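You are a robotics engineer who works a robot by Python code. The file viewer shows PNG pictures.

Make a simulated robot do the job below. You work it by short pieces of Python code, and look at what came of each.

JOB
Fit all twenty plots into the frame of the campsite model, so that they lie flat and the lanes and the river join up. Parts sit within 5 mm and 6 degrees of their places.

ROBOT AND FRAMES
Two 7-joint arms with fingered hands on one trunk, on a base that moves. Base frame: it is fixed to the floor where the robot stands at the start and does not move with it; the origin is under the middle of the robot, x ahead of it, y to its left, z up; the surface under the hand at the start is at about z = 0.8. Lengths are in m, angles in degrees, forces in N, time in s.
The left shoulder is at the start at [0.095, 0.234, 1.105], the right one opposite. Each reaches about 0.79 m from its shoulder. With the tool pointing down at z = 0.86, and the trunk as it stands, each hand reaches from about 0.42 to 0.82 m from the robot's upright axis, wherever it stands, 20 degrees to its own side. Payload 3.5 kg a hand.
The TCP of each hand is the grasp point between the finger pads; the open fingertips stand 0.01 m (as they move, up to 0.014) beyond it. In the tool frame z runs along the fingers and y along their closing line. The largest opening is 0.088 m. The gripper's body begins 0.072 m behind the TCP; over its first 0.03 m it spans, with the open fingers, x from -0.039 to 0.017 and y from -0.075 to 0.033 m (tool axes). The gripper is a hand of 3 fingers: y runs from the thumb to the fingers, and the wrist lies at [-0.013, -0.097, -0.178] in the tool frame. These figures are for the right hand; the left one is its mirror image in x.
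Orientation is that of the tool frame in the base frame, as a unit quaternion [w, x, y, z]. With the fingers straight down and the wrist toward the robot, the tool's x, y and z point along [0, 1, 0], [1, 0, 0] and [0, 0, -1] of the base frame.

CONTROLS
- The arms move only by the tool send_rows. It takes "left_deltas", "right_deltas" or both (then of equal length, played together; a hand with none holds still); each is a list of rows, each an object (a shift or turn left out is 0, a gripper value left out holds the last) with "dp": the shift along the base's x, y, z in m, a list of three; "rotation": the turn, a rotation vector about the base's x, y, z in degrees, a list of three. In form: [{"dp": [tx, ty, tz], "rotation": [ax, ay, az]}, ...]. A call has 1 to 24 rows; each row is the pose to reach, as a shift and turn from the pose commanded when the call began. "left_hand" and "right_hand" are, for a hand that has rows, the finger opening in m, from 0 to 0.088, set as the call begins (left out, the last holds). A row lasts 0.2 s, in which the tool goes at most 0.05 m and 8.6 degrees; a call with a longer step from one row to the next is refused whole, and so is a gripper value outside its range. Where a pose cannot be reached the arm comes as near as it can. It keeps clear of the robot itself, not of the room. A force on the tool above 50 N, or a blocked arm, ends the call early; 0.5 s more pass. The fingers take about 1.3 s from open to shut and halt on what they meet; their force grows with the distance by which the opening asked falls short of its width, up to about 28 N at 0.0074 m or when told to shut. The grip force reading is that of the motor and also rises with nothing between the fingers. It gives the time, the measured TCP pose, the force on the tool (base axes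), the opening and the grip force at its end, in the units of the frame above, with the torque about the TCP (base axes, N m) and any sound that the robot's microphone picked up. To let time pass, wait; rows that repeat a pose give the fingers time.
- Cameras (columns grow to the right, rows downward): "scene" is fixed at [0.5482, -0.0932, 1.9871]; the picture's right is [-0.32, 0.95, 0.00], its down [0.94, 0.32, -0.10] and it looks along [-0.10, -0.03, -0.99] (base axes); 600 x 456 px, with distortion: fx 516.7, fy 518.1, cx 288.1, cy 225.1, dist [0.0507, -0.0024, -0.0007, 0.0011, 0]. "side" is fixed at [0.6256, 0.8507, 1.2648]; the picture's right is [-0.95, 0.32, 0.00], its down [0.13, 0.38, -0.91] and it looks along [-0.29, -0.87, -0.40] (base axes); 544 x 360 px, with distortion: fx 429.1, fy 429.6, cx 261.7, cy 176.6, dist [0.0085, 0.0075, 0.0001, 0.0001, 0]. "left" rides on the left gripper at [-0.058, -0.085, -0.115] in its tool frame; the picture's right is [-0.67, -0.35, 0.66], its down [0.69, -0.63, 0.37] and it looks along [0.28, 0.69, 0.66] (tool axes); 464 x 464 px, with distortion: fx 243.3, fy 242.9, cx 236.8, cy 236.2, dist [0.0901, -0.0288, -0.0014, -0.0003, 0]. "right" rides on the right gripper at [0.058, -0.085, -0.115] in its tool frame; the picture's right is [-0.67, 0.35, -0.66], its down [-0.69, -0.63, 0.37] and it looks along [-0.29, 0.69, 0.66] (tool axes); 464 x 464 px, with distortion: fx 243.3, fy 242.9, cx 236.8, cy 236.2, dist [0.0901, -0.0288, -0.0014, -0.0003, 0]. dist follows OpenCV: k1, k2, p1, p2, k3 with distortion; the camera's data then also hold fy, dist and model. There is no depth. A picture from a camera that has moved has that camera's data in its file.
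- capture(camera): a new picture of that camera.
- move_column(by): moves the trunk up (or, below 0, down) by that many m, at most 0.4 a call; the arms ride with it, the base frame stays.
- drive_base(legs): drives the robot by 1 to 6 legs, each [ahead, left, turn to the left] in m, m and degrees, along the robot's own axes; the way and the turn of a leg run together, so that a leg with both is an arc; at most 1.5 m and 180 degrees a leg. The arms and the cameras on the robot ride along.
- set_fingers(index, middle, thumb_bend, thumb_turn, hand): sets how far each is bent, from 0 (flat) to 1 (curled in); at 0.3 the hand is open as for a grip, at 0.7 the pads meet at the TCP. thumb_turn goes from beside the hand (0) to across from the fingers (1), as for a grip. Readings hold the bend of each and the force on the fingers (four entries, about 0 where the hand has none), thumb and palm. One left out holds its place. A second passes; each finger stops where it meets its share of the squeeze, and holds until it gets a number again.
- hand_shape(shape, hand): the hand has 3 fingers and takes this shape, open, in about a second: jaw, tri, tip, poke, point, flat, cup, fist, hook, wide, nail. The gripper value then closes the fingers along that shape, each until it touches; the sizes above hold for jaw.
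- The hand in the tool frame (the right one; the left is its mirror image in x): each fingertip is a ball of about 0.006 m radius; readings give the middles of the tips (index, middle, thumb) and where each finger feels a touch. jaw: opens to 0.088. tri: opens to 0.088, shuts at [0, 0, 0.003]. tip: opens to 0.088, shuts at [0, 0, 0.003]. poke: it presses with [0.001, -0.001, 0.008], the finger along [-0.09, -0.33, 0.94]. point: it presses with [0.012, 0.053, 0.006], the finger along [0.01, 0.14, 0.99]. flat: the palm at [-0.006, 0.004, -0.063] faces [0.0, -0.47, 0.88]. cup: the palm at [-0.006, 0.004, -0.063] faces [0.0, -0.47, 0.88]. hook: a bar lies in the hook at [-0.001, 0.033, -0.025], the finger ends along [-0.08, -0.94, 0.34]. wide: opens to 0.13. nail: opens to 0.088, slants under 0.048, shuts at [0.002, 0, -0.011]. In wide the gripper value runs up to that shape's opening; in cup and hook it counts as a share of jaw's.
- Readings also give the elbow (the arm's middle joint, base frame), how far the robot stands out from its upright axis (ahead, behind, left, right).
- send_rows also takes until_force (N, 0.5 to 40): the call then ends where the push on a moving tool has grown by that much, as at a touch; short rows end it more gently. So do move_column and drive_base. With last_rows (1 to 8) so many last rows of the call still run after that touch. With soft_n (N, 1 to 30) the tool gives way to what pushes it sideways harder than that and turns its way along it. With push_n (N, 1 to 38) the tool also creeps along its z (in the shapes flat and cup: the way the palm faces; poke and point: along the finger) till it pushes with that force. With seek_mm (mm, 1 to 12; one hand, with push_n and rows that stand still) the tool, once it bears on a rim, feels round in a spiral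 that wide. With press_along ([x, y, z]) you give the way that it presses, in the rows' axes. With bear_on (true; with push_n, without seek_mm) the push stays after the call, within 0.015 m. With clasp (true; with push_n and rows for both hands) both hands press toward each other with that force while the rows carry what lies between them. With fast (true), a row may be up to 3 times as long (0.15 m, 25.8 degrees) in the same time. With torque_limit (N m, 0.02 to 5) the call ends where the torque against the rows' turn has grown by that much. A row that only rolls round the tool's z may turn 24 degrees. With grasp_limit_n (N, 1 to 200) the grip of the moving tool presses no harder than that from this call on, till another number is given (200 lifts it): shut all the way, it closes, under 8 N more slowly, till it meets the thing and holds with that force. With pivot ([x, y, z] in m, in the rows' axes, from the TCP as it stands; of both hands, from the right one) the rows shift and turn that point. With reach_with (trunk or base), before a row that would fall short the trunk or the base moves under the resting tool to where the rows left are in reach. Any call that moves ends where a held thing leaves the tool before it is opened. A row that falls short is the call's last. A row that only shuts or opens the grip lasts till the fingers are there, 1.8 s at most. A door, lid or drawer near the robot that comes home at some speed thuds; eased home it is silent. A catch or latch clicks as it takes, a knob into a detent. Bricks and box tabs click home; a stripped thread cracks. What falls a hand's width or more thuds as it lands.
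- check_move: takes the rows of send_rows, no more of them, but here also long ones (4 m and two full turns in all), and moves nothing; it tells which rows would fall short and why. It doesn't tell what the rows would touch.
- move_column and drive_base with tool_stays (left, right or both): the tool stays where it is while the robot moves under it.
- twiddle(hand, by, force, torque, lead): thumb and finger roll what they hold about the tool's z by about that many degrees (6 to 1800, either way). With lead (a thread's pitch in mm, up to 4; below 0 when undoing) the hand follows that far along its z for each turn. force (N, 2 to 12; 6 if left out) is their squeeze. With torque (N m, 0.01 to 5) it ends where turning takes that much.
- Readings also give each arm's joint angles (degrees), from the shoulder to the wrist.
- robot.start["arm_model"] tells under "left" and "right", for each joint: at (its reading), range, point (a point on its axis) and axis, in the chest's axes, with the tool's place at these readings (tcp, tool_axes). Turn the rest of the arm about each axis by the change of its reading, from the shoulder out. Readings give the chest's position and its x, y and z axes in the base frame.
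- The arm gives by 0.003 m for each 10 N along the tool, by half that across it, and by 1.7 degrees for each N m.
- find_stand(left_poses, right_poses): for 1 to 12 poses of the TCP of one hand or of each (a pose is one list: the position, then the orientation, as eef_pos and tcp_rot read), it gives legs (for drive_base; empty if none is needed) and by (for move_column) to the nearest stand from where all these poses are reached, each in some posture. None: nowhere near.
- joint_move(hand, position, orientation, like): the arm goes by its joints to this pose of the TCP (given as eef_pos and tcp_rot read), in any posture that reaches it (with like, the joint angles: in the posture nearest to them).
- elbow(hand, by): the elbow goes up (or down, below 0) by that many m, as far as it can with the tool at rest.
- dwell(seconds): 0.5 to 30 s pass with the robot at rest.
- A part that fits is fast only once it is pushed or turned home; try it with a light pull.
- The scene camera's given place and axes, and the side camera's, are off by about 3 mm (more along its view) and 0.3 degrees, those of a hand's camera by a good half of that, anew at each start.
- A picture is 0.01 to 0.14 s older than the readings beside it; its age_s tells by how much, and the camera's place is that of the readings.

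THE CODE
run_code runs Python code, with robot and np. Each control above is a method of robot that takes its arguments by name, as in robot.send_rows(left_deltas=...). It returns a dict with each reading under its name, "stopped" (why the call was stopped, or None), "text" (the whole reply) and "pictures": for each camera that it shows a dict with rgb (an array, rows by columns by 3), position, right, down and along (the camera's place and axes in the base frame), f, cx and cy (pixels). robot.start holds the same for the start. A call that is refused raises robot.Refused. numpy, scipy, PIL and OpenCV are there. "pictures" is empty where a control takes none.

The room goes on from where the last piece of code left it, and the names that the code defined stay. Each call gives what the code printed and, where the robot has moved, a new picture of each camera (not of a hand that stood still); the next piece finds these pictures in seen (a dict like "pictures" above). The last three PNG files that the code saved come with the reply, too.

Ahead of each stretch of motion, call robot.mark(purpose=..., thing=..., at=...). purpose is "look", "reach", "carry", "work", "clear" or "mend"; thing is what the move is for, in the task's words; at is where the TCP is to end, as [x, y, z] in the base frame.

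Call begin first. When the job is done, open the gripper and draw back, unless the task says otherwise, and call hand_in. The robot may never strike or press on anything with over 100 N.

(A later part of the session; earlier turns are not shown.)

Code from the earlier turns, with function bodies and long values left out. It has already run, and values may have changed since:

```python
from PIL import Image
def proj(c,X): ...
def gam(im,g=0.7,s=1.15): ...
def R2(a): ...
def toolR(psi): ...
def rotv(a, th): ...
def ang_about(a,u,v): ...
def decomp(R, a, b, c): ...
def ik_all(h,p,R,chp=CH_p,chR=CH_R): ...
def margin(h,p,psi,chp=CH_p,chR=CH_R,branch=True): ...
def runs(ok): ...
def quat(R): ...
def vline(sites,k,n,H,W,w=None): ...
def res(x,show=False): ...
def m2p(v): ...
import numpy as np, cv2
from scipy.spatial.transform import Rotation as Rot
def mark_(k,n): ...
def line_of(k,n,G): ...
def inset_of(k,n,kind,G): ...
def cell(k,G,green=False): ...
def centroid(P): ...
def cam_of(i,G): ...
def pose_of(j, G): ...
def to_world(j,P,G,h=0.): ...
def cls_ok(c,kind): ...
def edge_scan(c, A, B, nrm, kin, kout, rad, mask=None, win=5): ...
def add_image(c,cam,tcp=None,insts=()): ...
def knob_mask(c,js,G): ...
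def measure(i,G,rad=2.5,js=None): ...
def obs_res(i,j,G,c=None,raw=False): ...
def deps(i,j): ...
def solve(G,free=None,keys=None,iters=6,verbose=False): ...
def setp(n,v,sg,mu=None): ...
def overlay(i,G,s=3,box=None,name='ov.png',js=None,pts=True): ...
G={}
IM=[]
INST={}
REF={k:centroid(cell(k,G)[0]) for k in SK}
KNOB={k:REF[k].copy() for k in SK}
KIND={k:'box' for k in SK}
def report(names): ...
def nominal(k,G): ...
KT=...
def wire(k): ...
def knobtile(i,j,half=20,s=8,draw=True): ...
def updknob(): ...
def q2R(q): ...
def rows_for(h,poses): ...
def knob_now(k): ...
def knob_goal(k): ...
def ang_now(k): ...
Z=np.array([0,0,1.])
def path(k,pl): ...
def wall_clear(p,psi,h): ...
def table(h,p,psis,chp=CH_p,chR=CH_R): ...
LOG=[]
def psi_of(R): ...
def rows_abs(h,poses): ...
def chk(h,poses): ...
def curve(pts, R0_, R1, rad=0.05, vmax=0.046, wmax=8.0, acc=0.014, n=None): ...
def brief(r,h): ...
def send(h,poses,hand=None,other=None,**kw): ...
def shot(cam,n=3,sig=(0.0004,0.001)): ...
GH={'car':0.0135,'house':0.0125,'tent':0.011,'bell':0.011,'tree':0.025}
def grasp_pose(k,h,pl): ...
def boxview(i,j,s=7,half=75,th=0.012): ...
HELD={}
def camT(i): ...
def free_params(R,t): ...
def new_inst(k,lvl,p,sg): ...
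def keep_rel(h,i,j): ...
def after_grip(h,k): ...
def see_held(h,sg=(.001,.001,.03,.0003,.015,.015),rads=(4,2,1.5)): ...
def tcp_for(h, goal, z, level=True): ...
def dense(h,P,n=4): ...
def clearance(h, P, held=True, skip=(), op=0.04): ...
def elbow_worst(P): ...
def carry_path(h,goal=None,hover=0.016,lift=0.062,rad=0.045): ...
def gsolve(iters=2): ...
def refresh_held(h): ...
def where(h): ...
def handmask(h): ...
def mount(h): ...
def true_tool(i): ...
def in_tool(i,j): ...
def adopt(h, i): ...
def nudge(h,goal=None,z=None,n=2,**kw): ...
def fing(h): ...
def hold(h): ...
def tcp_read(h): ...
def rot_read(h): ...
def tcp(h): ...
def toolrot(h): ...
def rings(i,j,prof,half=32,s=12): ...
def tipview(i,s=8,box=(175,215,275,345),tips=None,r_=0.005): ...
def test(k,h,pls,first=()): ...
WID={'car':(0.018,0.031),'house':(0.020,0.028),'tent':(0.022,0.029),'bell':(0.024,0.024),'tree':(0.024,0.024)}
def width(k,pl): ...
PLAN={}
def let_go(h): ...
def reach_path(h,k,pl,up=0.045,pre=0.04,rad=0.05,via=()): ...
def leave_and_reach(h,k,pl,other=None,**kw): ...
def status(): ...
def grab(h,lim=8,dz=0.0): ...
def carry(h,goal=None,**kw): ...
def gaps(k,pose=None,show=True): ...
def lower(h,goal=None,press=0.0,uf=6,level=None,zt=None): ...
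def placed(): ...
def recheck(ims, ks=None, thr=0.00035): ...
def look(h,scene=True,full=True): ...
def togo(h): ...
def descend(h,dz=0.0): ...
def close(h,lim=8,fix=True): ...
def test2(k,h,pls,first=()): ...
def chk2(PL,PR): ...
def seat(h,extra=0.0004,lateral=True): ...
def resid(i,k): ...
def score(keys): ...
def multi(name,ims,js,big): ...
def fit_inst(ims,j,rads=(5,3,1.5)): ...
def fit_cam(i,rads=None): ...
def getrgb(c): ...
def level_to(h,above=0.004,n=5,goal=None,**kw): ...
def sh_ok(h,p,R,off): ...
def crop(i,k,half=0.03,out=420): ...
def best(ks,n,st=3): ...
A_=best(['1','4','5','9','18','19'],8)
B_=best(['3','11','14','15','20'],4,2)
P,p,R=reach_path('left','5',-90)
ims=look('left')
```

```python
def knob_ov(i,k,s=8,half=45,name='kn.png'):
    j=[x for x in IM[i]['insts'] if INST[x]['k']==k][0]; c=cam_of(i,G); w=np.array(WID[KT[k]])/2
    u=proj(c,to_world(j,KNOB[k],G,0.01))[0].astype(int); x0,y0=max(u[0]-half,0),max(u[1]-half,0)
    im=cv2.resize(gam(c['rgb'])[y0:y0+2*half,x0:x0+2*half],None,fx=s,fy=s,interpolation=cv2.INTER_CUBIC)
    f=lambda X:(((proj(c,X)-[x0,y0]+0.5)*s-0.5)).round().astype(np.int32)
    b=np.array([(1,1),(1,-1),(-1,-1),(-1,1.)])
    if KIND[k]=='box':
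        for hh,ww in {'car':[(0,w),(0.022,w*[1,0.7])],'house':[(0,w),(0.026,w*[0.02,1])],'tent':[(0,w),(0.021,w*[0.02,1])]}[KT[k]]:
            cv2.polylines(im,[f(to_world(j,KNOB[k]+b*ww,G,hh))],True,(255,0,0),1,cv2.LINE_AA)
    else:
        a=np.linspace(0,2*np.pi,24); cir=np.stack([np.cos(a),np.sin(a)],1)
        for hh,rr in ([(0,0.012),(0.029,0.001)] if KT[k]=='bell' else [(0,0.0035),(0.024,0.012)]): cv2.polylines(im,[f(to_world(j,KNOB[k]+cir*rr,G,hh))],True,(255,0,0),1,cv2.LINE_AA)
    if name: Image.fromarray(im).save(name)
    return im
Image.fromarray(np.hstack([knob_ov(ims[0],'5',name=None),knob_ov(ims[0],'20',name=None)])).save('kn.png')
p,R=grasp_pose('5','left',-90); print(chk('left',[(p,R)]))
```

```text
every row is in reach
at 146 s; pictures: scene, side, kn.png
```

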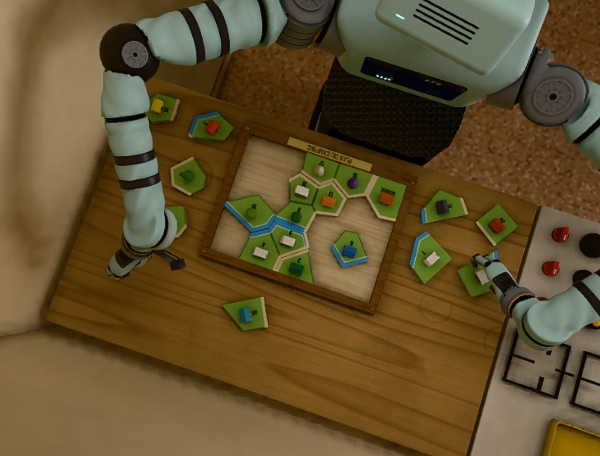

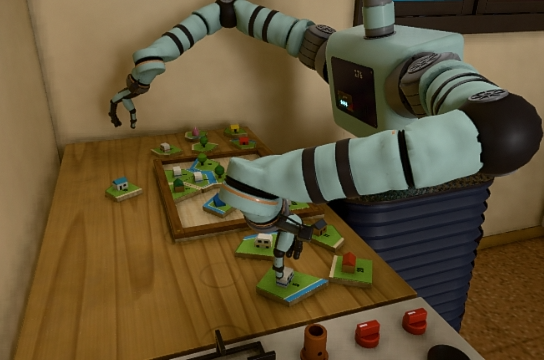

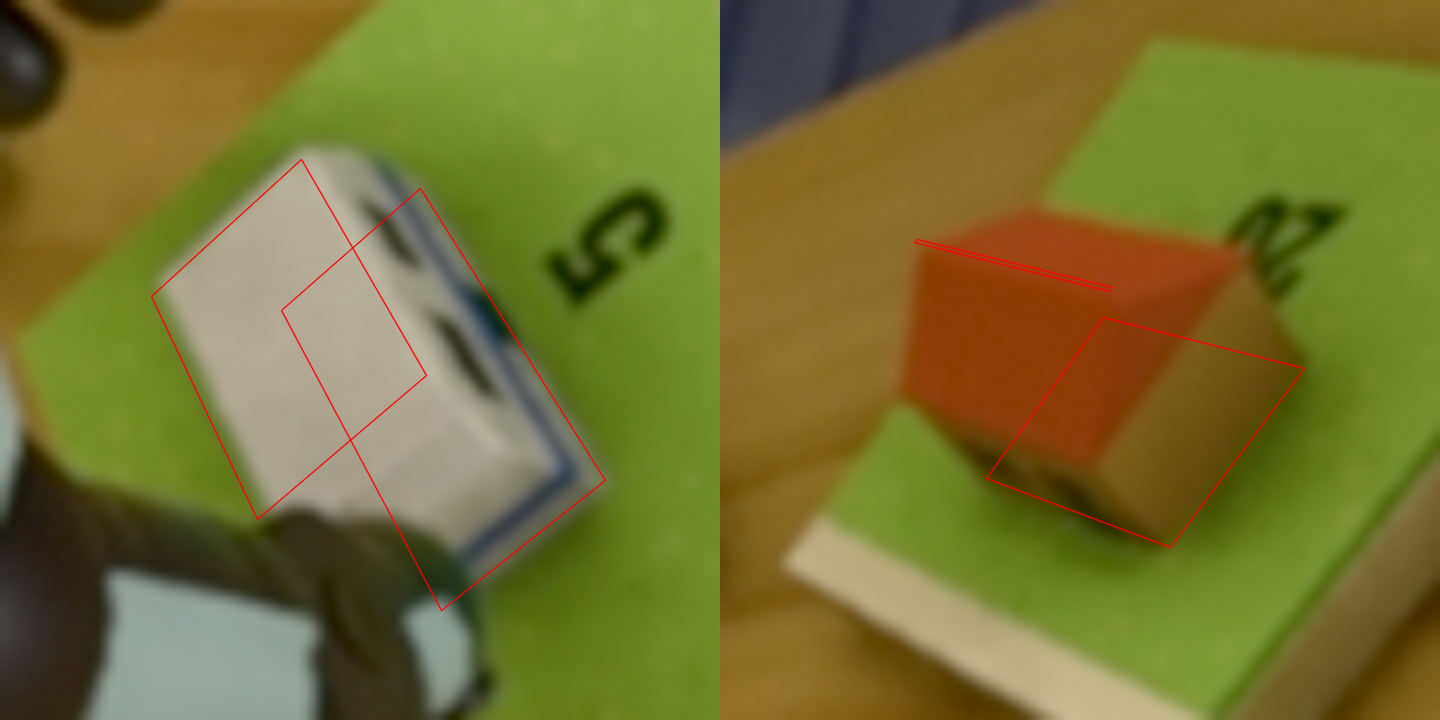

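```python
d=descend('left')
assert np.abs(d).max()<0.003
i,j=close('left')
overlay(i,G,4,(180,160,400,420),'ov.png')
P=carry_path('left'); print(len(P),chk('left',P+[(P[-1][0]-Z*0.019,P[-1][1])]),clearance('left',P,op=0.031))
```

```text
t=147.3 stopped: None | left [0.3995, 0.3058, 0.8239] psi -134.56 err [-1.4 -0.3  2. ] [-0.05  0.31  0.15] F [0.0, 0.2, 0.0] gap 0.046 grip 0.0 q [71, 83, -76, 102, 154, -93, -81] elb [0.2414, 0.5007, 1.1076] out 0.523 {}
  cam 78 corr [-0.6 -1.2 -0.7 -0.2 -0.3 -0.9] sd [0.05 0.06 0.1  0.58 0.72 0.55] n 21 rms 0.11
  to go (tool axes, mm) [ 0.3 -0.2  0.4] turn [ 0.1 -0.1 -0.1]
t=148.8 stopped: None | left [0.3996, 0.3059, 0.824] psi -134.41 err [-1.3 -0.2  2.1] [0.06 0.26 0.3 ] F [-0.5, -0.4, 0.4] gap 0.0284 grip 8.1 q [71, 83, -76, 102, 154, -93, -81] elb [0.2414, 0.5007, 1.1076] out 0.523 {}
  fingers [4.1, 2.1, 0.0, 0.1, 6.2, 0.1] [[-0.0047, 0.0191, 0.0031], [0.009, 0.0195, 0.0034], [-0.0003, -0.0211, 0.0017]] [[-0.0049, 0.0155, 0.0025], [0.0093, 0.0151, 0.0035], [-0.0003, -0.0173, 0.002]]
  cam 79 corr [-0.6 -1.1 -0.7  0.3 -0.1 -1. ] sd [0.16 0.15 0.16 0.79 0.83 0.92] n 15 rms 0.14
  held 5 moved [-0.9 -0.8] turn 0.42 dz 0.08 tilt [ 0.12 -0.05] sd [0.06 0.14 2.49 0.2  5.74 3.1 ] n 6 rms 0.07 knob in tool [ 1.9 -1.4 12.3]
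19 every row is in reach (0.0104, '10')
at 149 s; pictures: scene, left, side, ov.png
```

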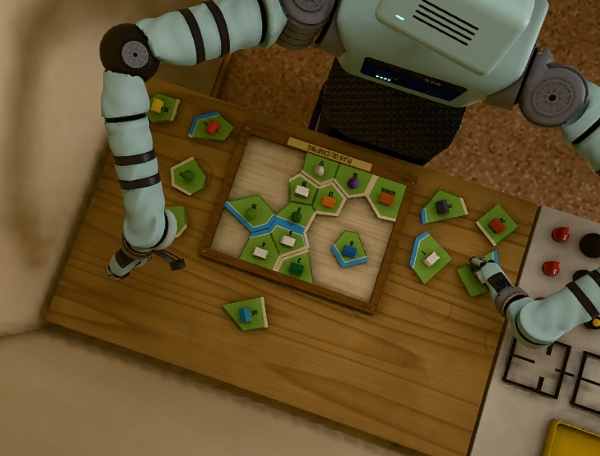

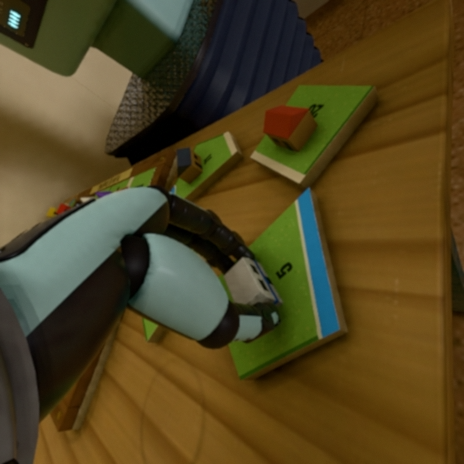

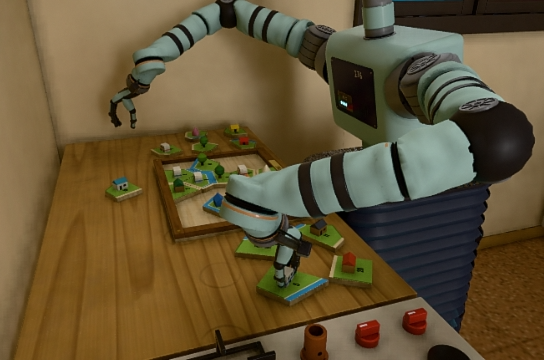

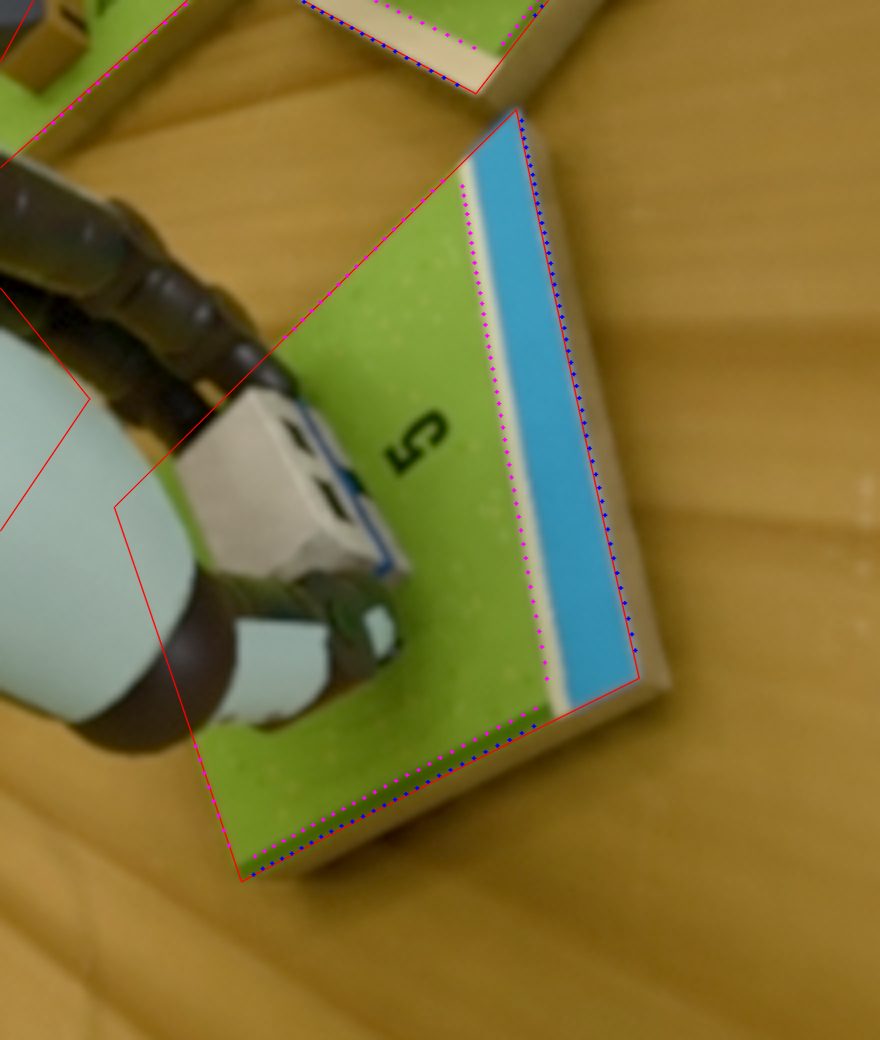

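```python
i,j=carry('left',lift=0.072); print((in_tool(i,j)*1000).round(1))
overlay(i,G,2.5,None,'ov.png')
```

```text
19 (0.0117, '10')  every row is in reach
t=153.2 stopped: None | left [0.4995, -0.259, 0.8514] psi -90.69 err [-1.2 -1.9  2.4] [ 0.02  0.12 -0.15] F [0.2, 0.4, -1.1] gap 0.0274 grip 8.6 q [102, -8, -80, 33, 130, -59, -24] elb [0.3436, 0.0724, 1.0755] out 0.525 {}
  fingers [4.3, 2.9, 0.0, 0.0, 7.1, 0.0] [[-0.0037, 0.0192, 0.0028], [0.009, 0.0185, 0.003], [-0.0003, -0.0211, 0.0017]] [[-0.0041, 0.0151, 0.0034], [0.0089, 0.0146, 0.0032], [0.0, -0.0171, 0.0019]]
  cam 80 corr [-0.9 -1.1 -0.1  3.7 -0.1 -1.4] sd [0.05 0.06 0.09 0.52 0.66 0.33] n 34 rms 0.12
  held 5 slip [ 0.7  0.3 11.  -0.2  8.5 -4.5] sd [0.16 0.16 2.7  0.31 7.54 5.62] n 6 rms 0.08
  off goal xy [ 2.2  -2.79] yaw 0.23 above seat 18.22 tilt [ 1.03 -0.24]
 3:(0.3,-0.3,-0.1°) 4:(0.3,0.1,-0.1°) 6:(-0.5,-0.7,0.6°) 8:(0.4,-0.2,-0.2°) 9:(-0.0,-0.5,-0.5°) 10:(-0.7,-0.5,1.3°) 13:(0.9,-0.5,0.5°) 16:(-0.1,0.6,0.1°) 17:(-0.2,1.4,-0.4°) 18:(0.4,-0.9,-0.8°)
  off goal xy [ 2.22 -2.81] yaw 0.23 above seat 18.09 tilt [ 0.95 -0.26]
  gaps 5 {'4': [1.1, 1.0], 'T': [0.7, 0.7], 'R': [0.7, 0.7], '10': [-0.0, 2.0]}
[ 2.6 -1.6 12.5]
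at 153 s; pictures: scene, left, side, ov.png
```

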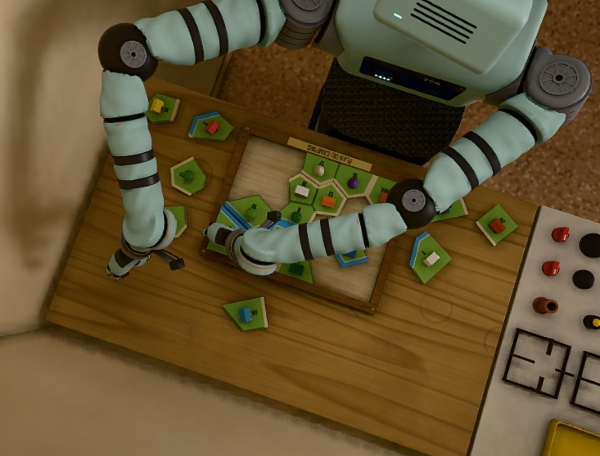

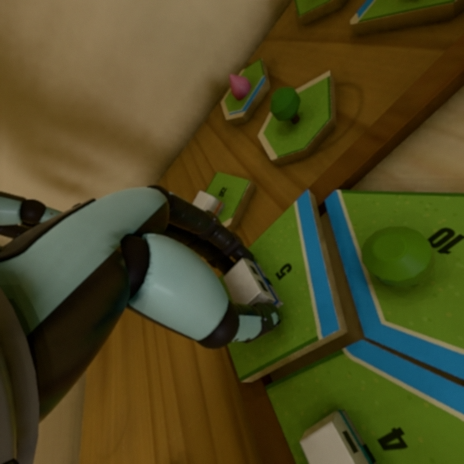

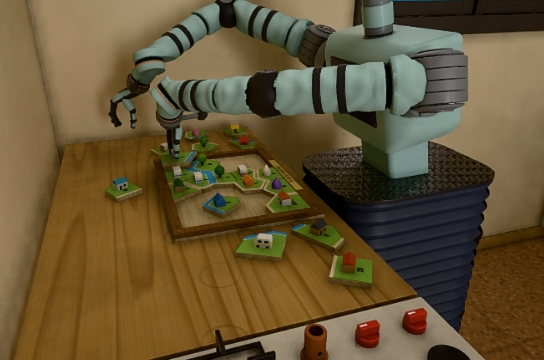

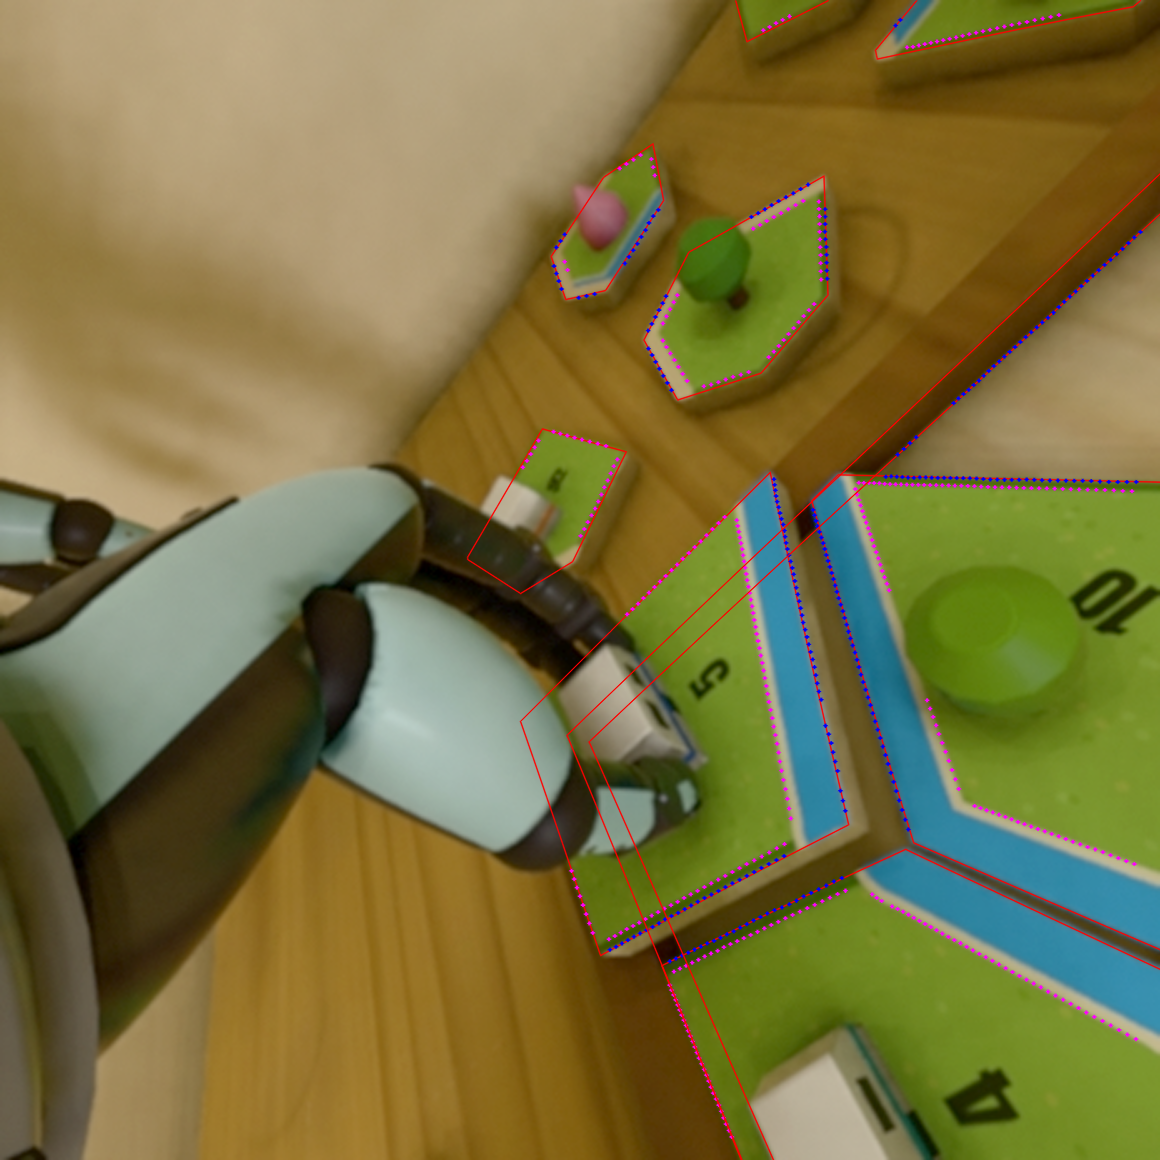

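```python
def lower2(h,goal=None,damp=0.25,cap=0.001,**kw):
    k=HELD[h]['k']; goal=nominal(k,G) if goal is None else np.array(goal); q=G['p'+HELD[h]['j']]
    g=goal.copy(); g[:2]+=np.clip((q[:2]-goal[:2])*damp,-cap,cap)
    p,R=tcp_for(h,g,G['zp'][0]-0.0005,level=np.degrees(np.hypot(*q[4:]))>1.3); t=chk(h,[(p+Z*0.016,R),(p+Z*0.008,R),(p,R)]); print(t); assert t.startswith('every')
    i,j=lower(h,g,**kw); print('  knob in tool',(in_tool(i,j)*1000).round(1)); return i,j
i,j=lower2('left')
overlay(i,G,2.5,None,'ov.png')
```

```text
every row is in reach
t=155.5 stopped: None | left [0.4957, -0.2555, 0.8324] psi -90.69 err [-3.3 -0.5  2. ] [0.13 0.12 0.08] F [-0.8, -0.3, 1.1] gap 0.0268 grip 7.6 q [101, -6, -84, 36, 130, -56, -24] elb [0.3513, 0.0799, 1.0672] out 0.526 {}
  fingers [4.6, 3.4, 0.1, 0.0, 7.2, 0.0] [[-0.0037, 0.0192, 0.0028], [0.0093, 0.0193, 0.0041], [0.0008, -0.021, 0.002]] [[-0.0033, 0.0152, 0.003], [0.0084, 0.0155, 0.004], [0.0007, -0.017, 0.0014]]
  cam 81 corr [ 0.3 -0.9 -1.2  0.6 -1.3 -0.7] sd [0.04 0.04 0.09 0.54 0.86 0.32] n 30 rms 0.17
  held 5 slip [  0.2  -0.  -19.1   0.6 -15.7  10.4] sd [0.2  0.18 3.04 0.35 8.34 5.88] n 5 rms 0.05
  off goal xy [-0.65  0.96] yaw -0.94 above seat -0.32 tilt [0.02 0.25]
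  moved 10 [-0.6   0.48 -0.82]
  gaps 5 {'4': [-0.1, 0.8], 'T': [0.8, 2.0], 'R': [1.0, 2.7], '10': [-0.1, 1.6]}
  knob in tool [ 2.8 -1.5 12. ]
at 156 s; pictures: scene, left, side, ov.png
```

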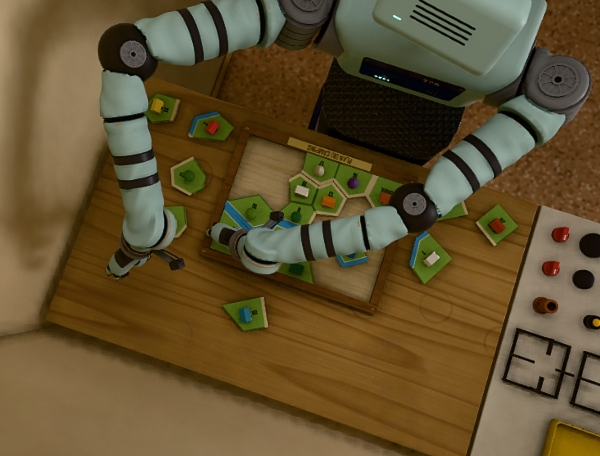

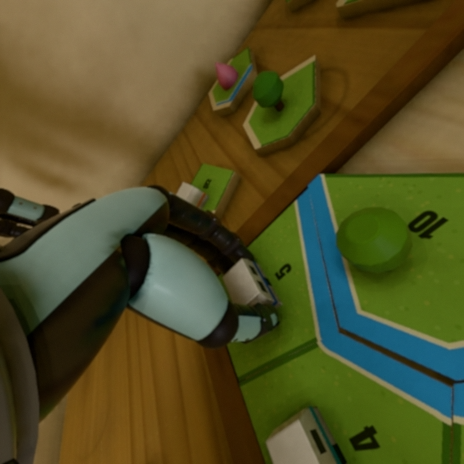

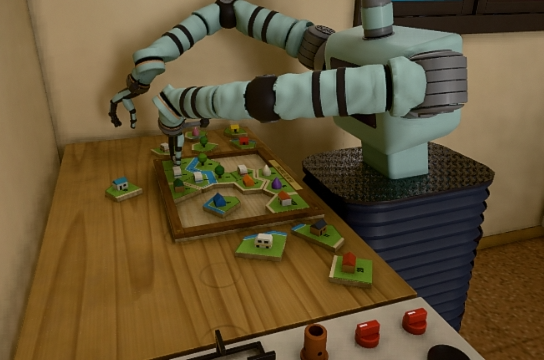

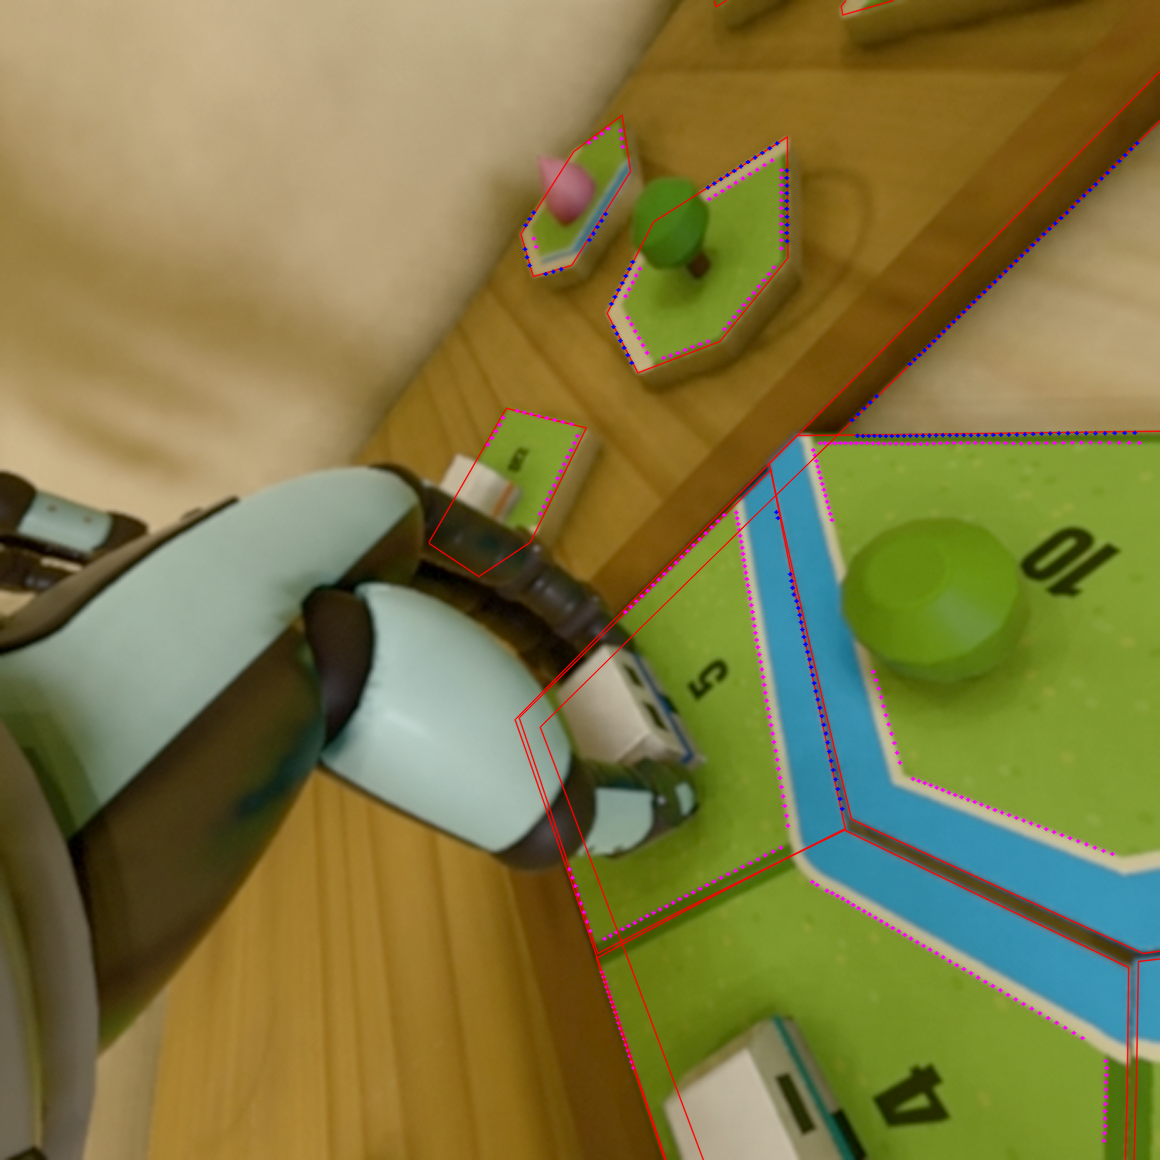

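```python
adopt('left',i)
P,p,R=reach_path('left','20',-90); print(len(P),clearance('left',P,False,skip=('20',),op=0.044))
g_=knob_goal('20')+Z*GH['house']; print(chk('left',P[::2]+[(p,R),(p+Z*0.07,R),(g_+Z*0.06,toolR(-90)),(g_,toolR(-90))]))
r=leave_and_reach('left','20',-90)
ims=look('left'); togo('left'); knob_ov(ims[0],'20')
```

```text
19 (0.0176, '8')
every row is in reach
19 every row is in reach (0.0176, '8') 
t=161.3 stopped: None | left [0.2799, 0.3085, 0.8497] psi -121.80 err [-1.9  0.9  3.6] [0.01 0.15 0.34] F [0.1, -0.5, -1.0] gap 0.0432 grip 0.0 q [72, 108, -86, 131, 149, -71, -83] elb [0.1346, 0.526, 1.1729] out 0.524 {}
  cam 82 corr [-0.4 -0.1  1.2 -0.2 -0.5  0.4] sd [0.1  0.13 0.22 1.17 1.04 0.75] n 11 rms 0.09
 3:(0.4,-0.2,-0.1°) 4:(0.3,0.2,-0.2°) 5:(-1.3,1.7,-0.6°) 6:(-0.2,-0.7,0.6°) 8:(0.5,-0.2,-0.2°) 9:(-0.0,-0.5,-0.5°) 10:(-1.5,-0.1,0.1°) 13:(0.9,-0.5,0.4°) 16:(-0.1,0.6,0.1°) 17:(-0.2,1.4,-0.4°) 18:(0.4,-0.9,-0.8°)
  to go (tool axes, mm) [ 2.1  1.3 24.5] turn [ 0.1 -0.1 -0.4]
at 161 s; pictures: scene, left, side, kn.png
```

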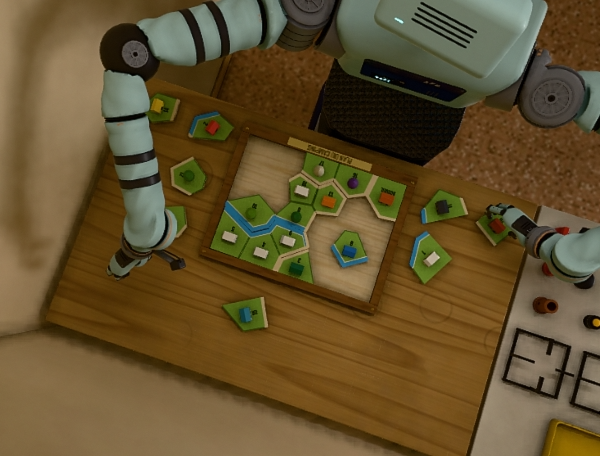

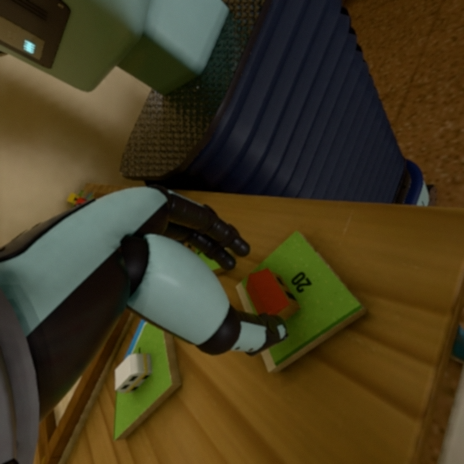

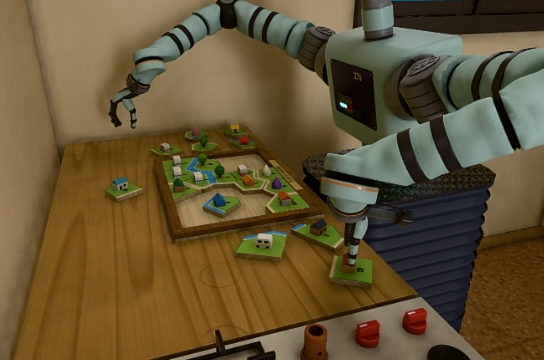

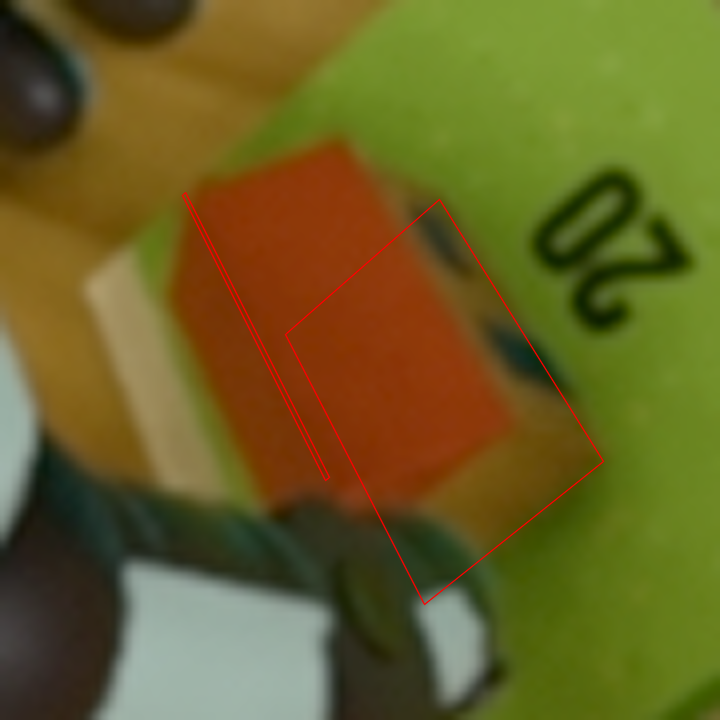

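```python
def descend(h,dz=0.0,damp=0.3):
    k,pl,w=PLAN[h]; p,R=grasp_pose(k,h,pl); p=p+Z*dz
    a,Ra=tcp(h),toolrot(h); d=a[2]-p[2]; rv=Rot.from_matrix(R@Ra.T).as_rotvec()
    p[:2]+=np.clip((a[:2]-p[:2])*damp,-0.001,0.001)
    P=[(np.array([*(a[:2]+(p[:2]-a[:2])*u),a[2]-d*f]),Rot.from_rotvec(rv*u).as_matrix()@Ra) for u,f in((0.8,0.22),(1,0.62),(1,0.92),(1,1))]
    t=chk(h,P); assert t.startswith('every'),t
    r=send(h,P); assert not r['stopped']
    i=shot(h); fit_cam(i); adopt(h,i); return togo(h)
d=descend('left')
assert np.abs(d).max()<0.003
i,j=close('left')
overlay(i,G,4,(180,160,400,420),'ov.png')
P=carry_path('left'); print(len(P),chk('left',P+[(P[-1][0]-Z*0.019,P[-1][1])]),clearance('left',P,op=0.028))
```

```text
t=163.2 stopped: None | left [0.2811, 0.3055, 0.8238] psi -122.27 err [-1.5 -0.6  2.1] [0.11 0.19 0.25] F [-0.1, 0.7, 0.1] gap 0.0432 grip 0.0 q [70, 104, -87, 130, 146, -68, -84] elb [0.1481, 0.5263, 1.1612] out 0.524 {}
  cam 84 corr [ 0.3 -0.2  0.2 -0.1  0.1  0.1] sd [0.09 0.14 0.18 1.28 1.01 0.73] n 8 rms 0.10
  to go (tool axes, mm) [-0.9  0.  -0.2] turn [ 0.2 -0.2  0.1]
t=164.7 stopped: None | left [0.281, 0.3057, 0.8238] psi -122.27 err [-1.6 -0.4  2.1] [0.11 0.19 0.25] F [-0.5, -0.1, 0.6] gap 0.0234 grip 7.7 q [70, 104, -87, 130, 146, -68, -84] elb [0.1481, 0.5263, 1.1612] out 0.524 {}
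  fingers [4.1, 3.1, 0.0, 0.1, 7.1, 0.1] [[-0.0048, 0.0159, 0.0031], [0.01, 0.015, 0.0035], [0.0005, -0.02, 0.0025]] [[-0.005, 0.0131, 0.0029], [0.0103, 0.0125, 0.0038], [-0.0002, -0.0168, 0.0023]]
  cam 85 corr [ 0.5 -0.4  0.3  0.1  0.4  0.1] sd [0.39 0.51 0.42 1.42 1.32 1.38] n 3 rms 0.06
  held 20 moved [ 0.  -0.5] turn 1.54 dz 0.08 tilt [ 0.12 -0.17] sd [0.1  0.17 4.22 0.21 6.69 6.04] n 5 rms 0.11 knob in tool [ 0.9 -2.2 11. ]
19 every row is in reach (0.0248, '17')
at 165 s; pictures: scene, left, side, ov.png
```

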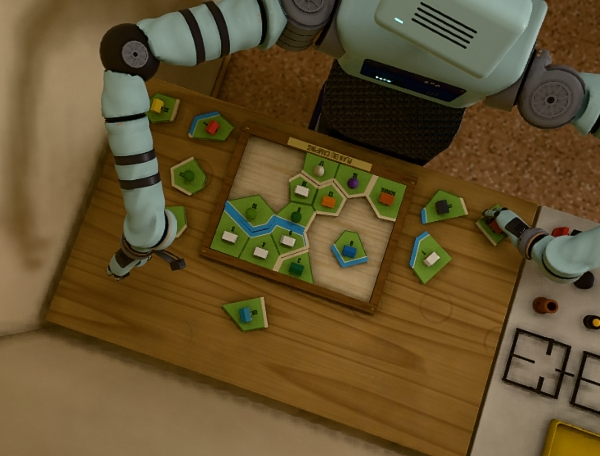

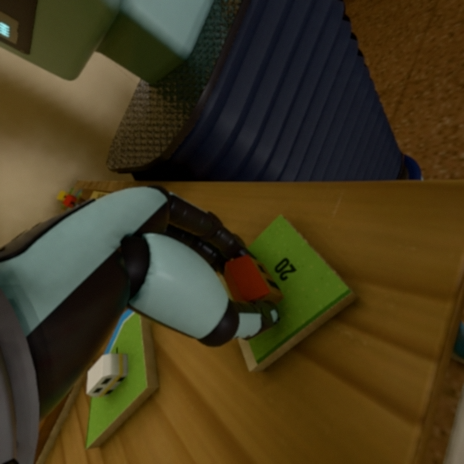

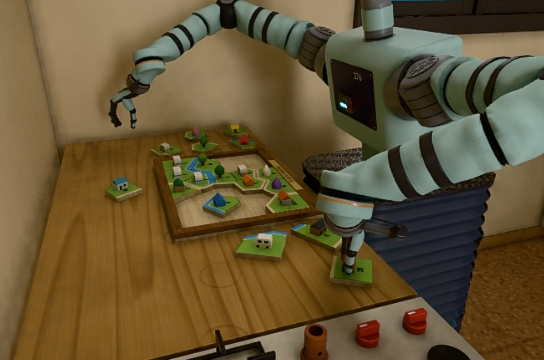

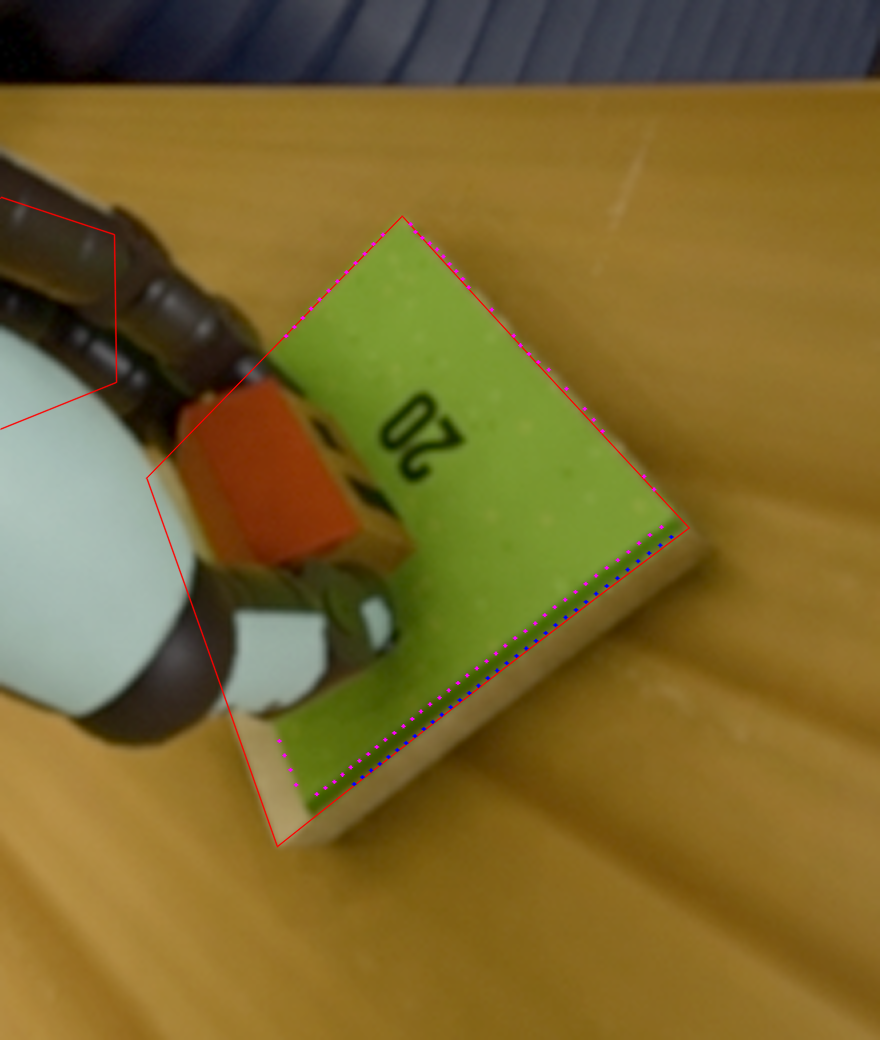

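```python
i,j=carry('left'); print((in_tool(i,j)*1000).round(1))
overlay(i,G,2.5,None,'ov.png')
```

```text
19 (0.0248, '17')  every row is in reach
t=169.5 stopped: None | left [0.2985, -0.2565, 0.8491] psi -91.83 err [-0.9  0.9  0.4] [0.25 0.22 0.08] F [0.5, 0.7, -0.9] gap 0.0234 grip 7.1 q [108, 4, -88, 91, 87, -46, 38] elb [0.3727, 0.1106, 1.107] out 0.527 {}
  fingers [4.1, 3.2, 0.1, 0.1, 7.2, 0.1] [[-0.0048, 0.0159, 0.0031], [0.009, 0.0151, 0.0039], [0.0005, -0.02, 0.0025]] [[-0.0047, 0.0119, 0.0036], [0.0088, 0.0113, 0.0044], [-0.0004, -0.0162, 0.0026]]
  cam 86 corr [ 0.3 -1.2 -0.1  2.  -0.9 -0.2] sd [0.09 0.13 0.12 0.76 0.82 0.56] n 20 rms 0.12
  held 20 slip [-0.   0.3 -6.1  0.  -0.5 45.7] sd [ 0.2   0.67  6.1   1.27 14.82 15.18] n 4 rms 0.09
  off goal xy [0.39 0.74] yaw -0.49 above seat 19.09 tilt [0.62 2.59]
 3:(0.4,-0.2,-0.1°) 4:(0.3,0.3,-0.3°) 5:(-1.3,1.7,-0.6°) 6:(-0.2,-0.7,0.6°) 8:(0.4,-0.2,-0.2°) 9:(-0.0,-0.4,-0.5°) 10:(-1.5,0.0,0.1°) 13:(0.9,-0.5,0.4°) 16:(-0.1,0.6,0.1°) 17:(-0.2,1.4,-0.4°) 18:(0.4,-0.9,-0.8°)
  off goal xy [0.39 0.73] yaw -0.49 above seat 19.03 tilt [0.59 2.61]
  gaps 20 {'B': [0.8, 0.8], 'R': [0.8, 0.8]}
[ 0.8 -2.5 11.3]
at 169 s; pictures: scene, left, side, ov.png
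```

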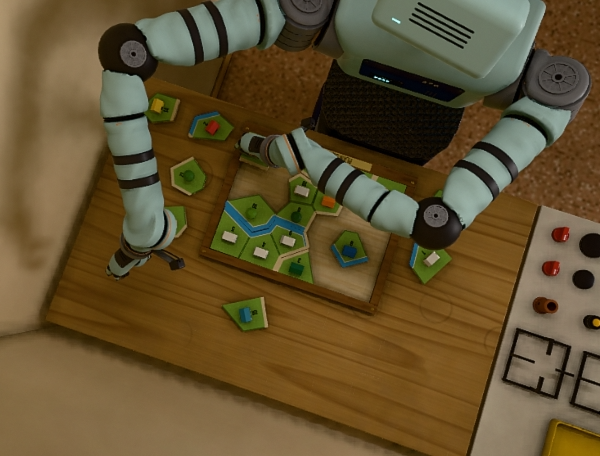

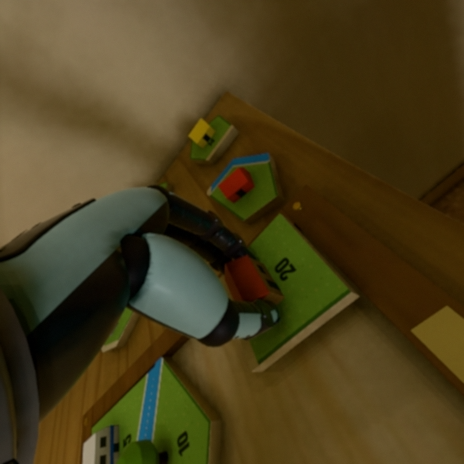

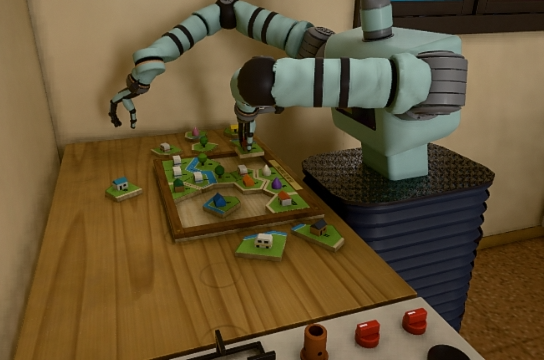

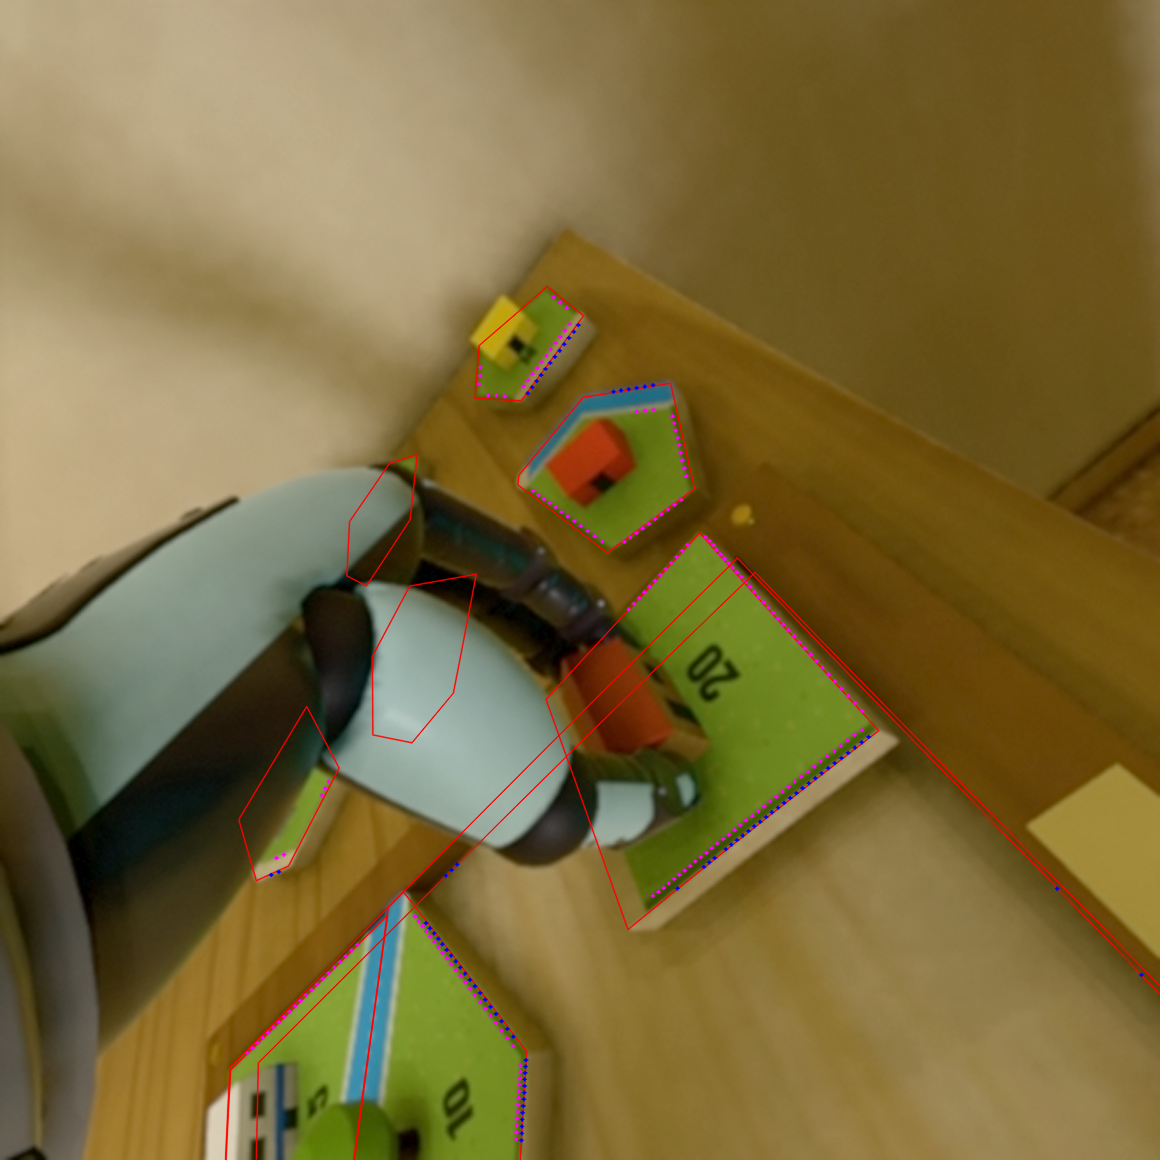

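```python
i2=shot('side',4); i3=shot('scene',3); j=HELD['left']['j']
print(fit_inst([i,i2,i3],j,(3,2,1.5))); keep_rel('left',i,j); where('left')
c=cam_of(i2,G); u=proj(c,to_world(j,REF['20'],G))[0].astype(int)
A_=overlay(i2,G,12,(u[0]-35,u[1]-25,u[0]+35,u[1]+25),None)
c=cam_of(i3,G); u=proj(c,to_world(j,REF['20'],G))[0].astype(int)
B_=overlay(i3,G,12,(u[0]-30,u[1]-25,u[0]+30,u[1]+25),None)
Image.fromarray(np.hstack([A_,B_])).save('ov.png')
overlay(i,G,5,(200,190,380,390),'ov2.png')
```

```text
(array([0.00020081, 0.00067072, 0.00610289, 0.00126774, 0.01483269,
       0.01519025]), 4, np.float64(0.08870126642598827))
  off goal xy [0.39 0.73] yaw -0.49 above seat 19.03 tilt [0.59 2.61]
at 169 s; pictures: ov.png, ov2.png
```

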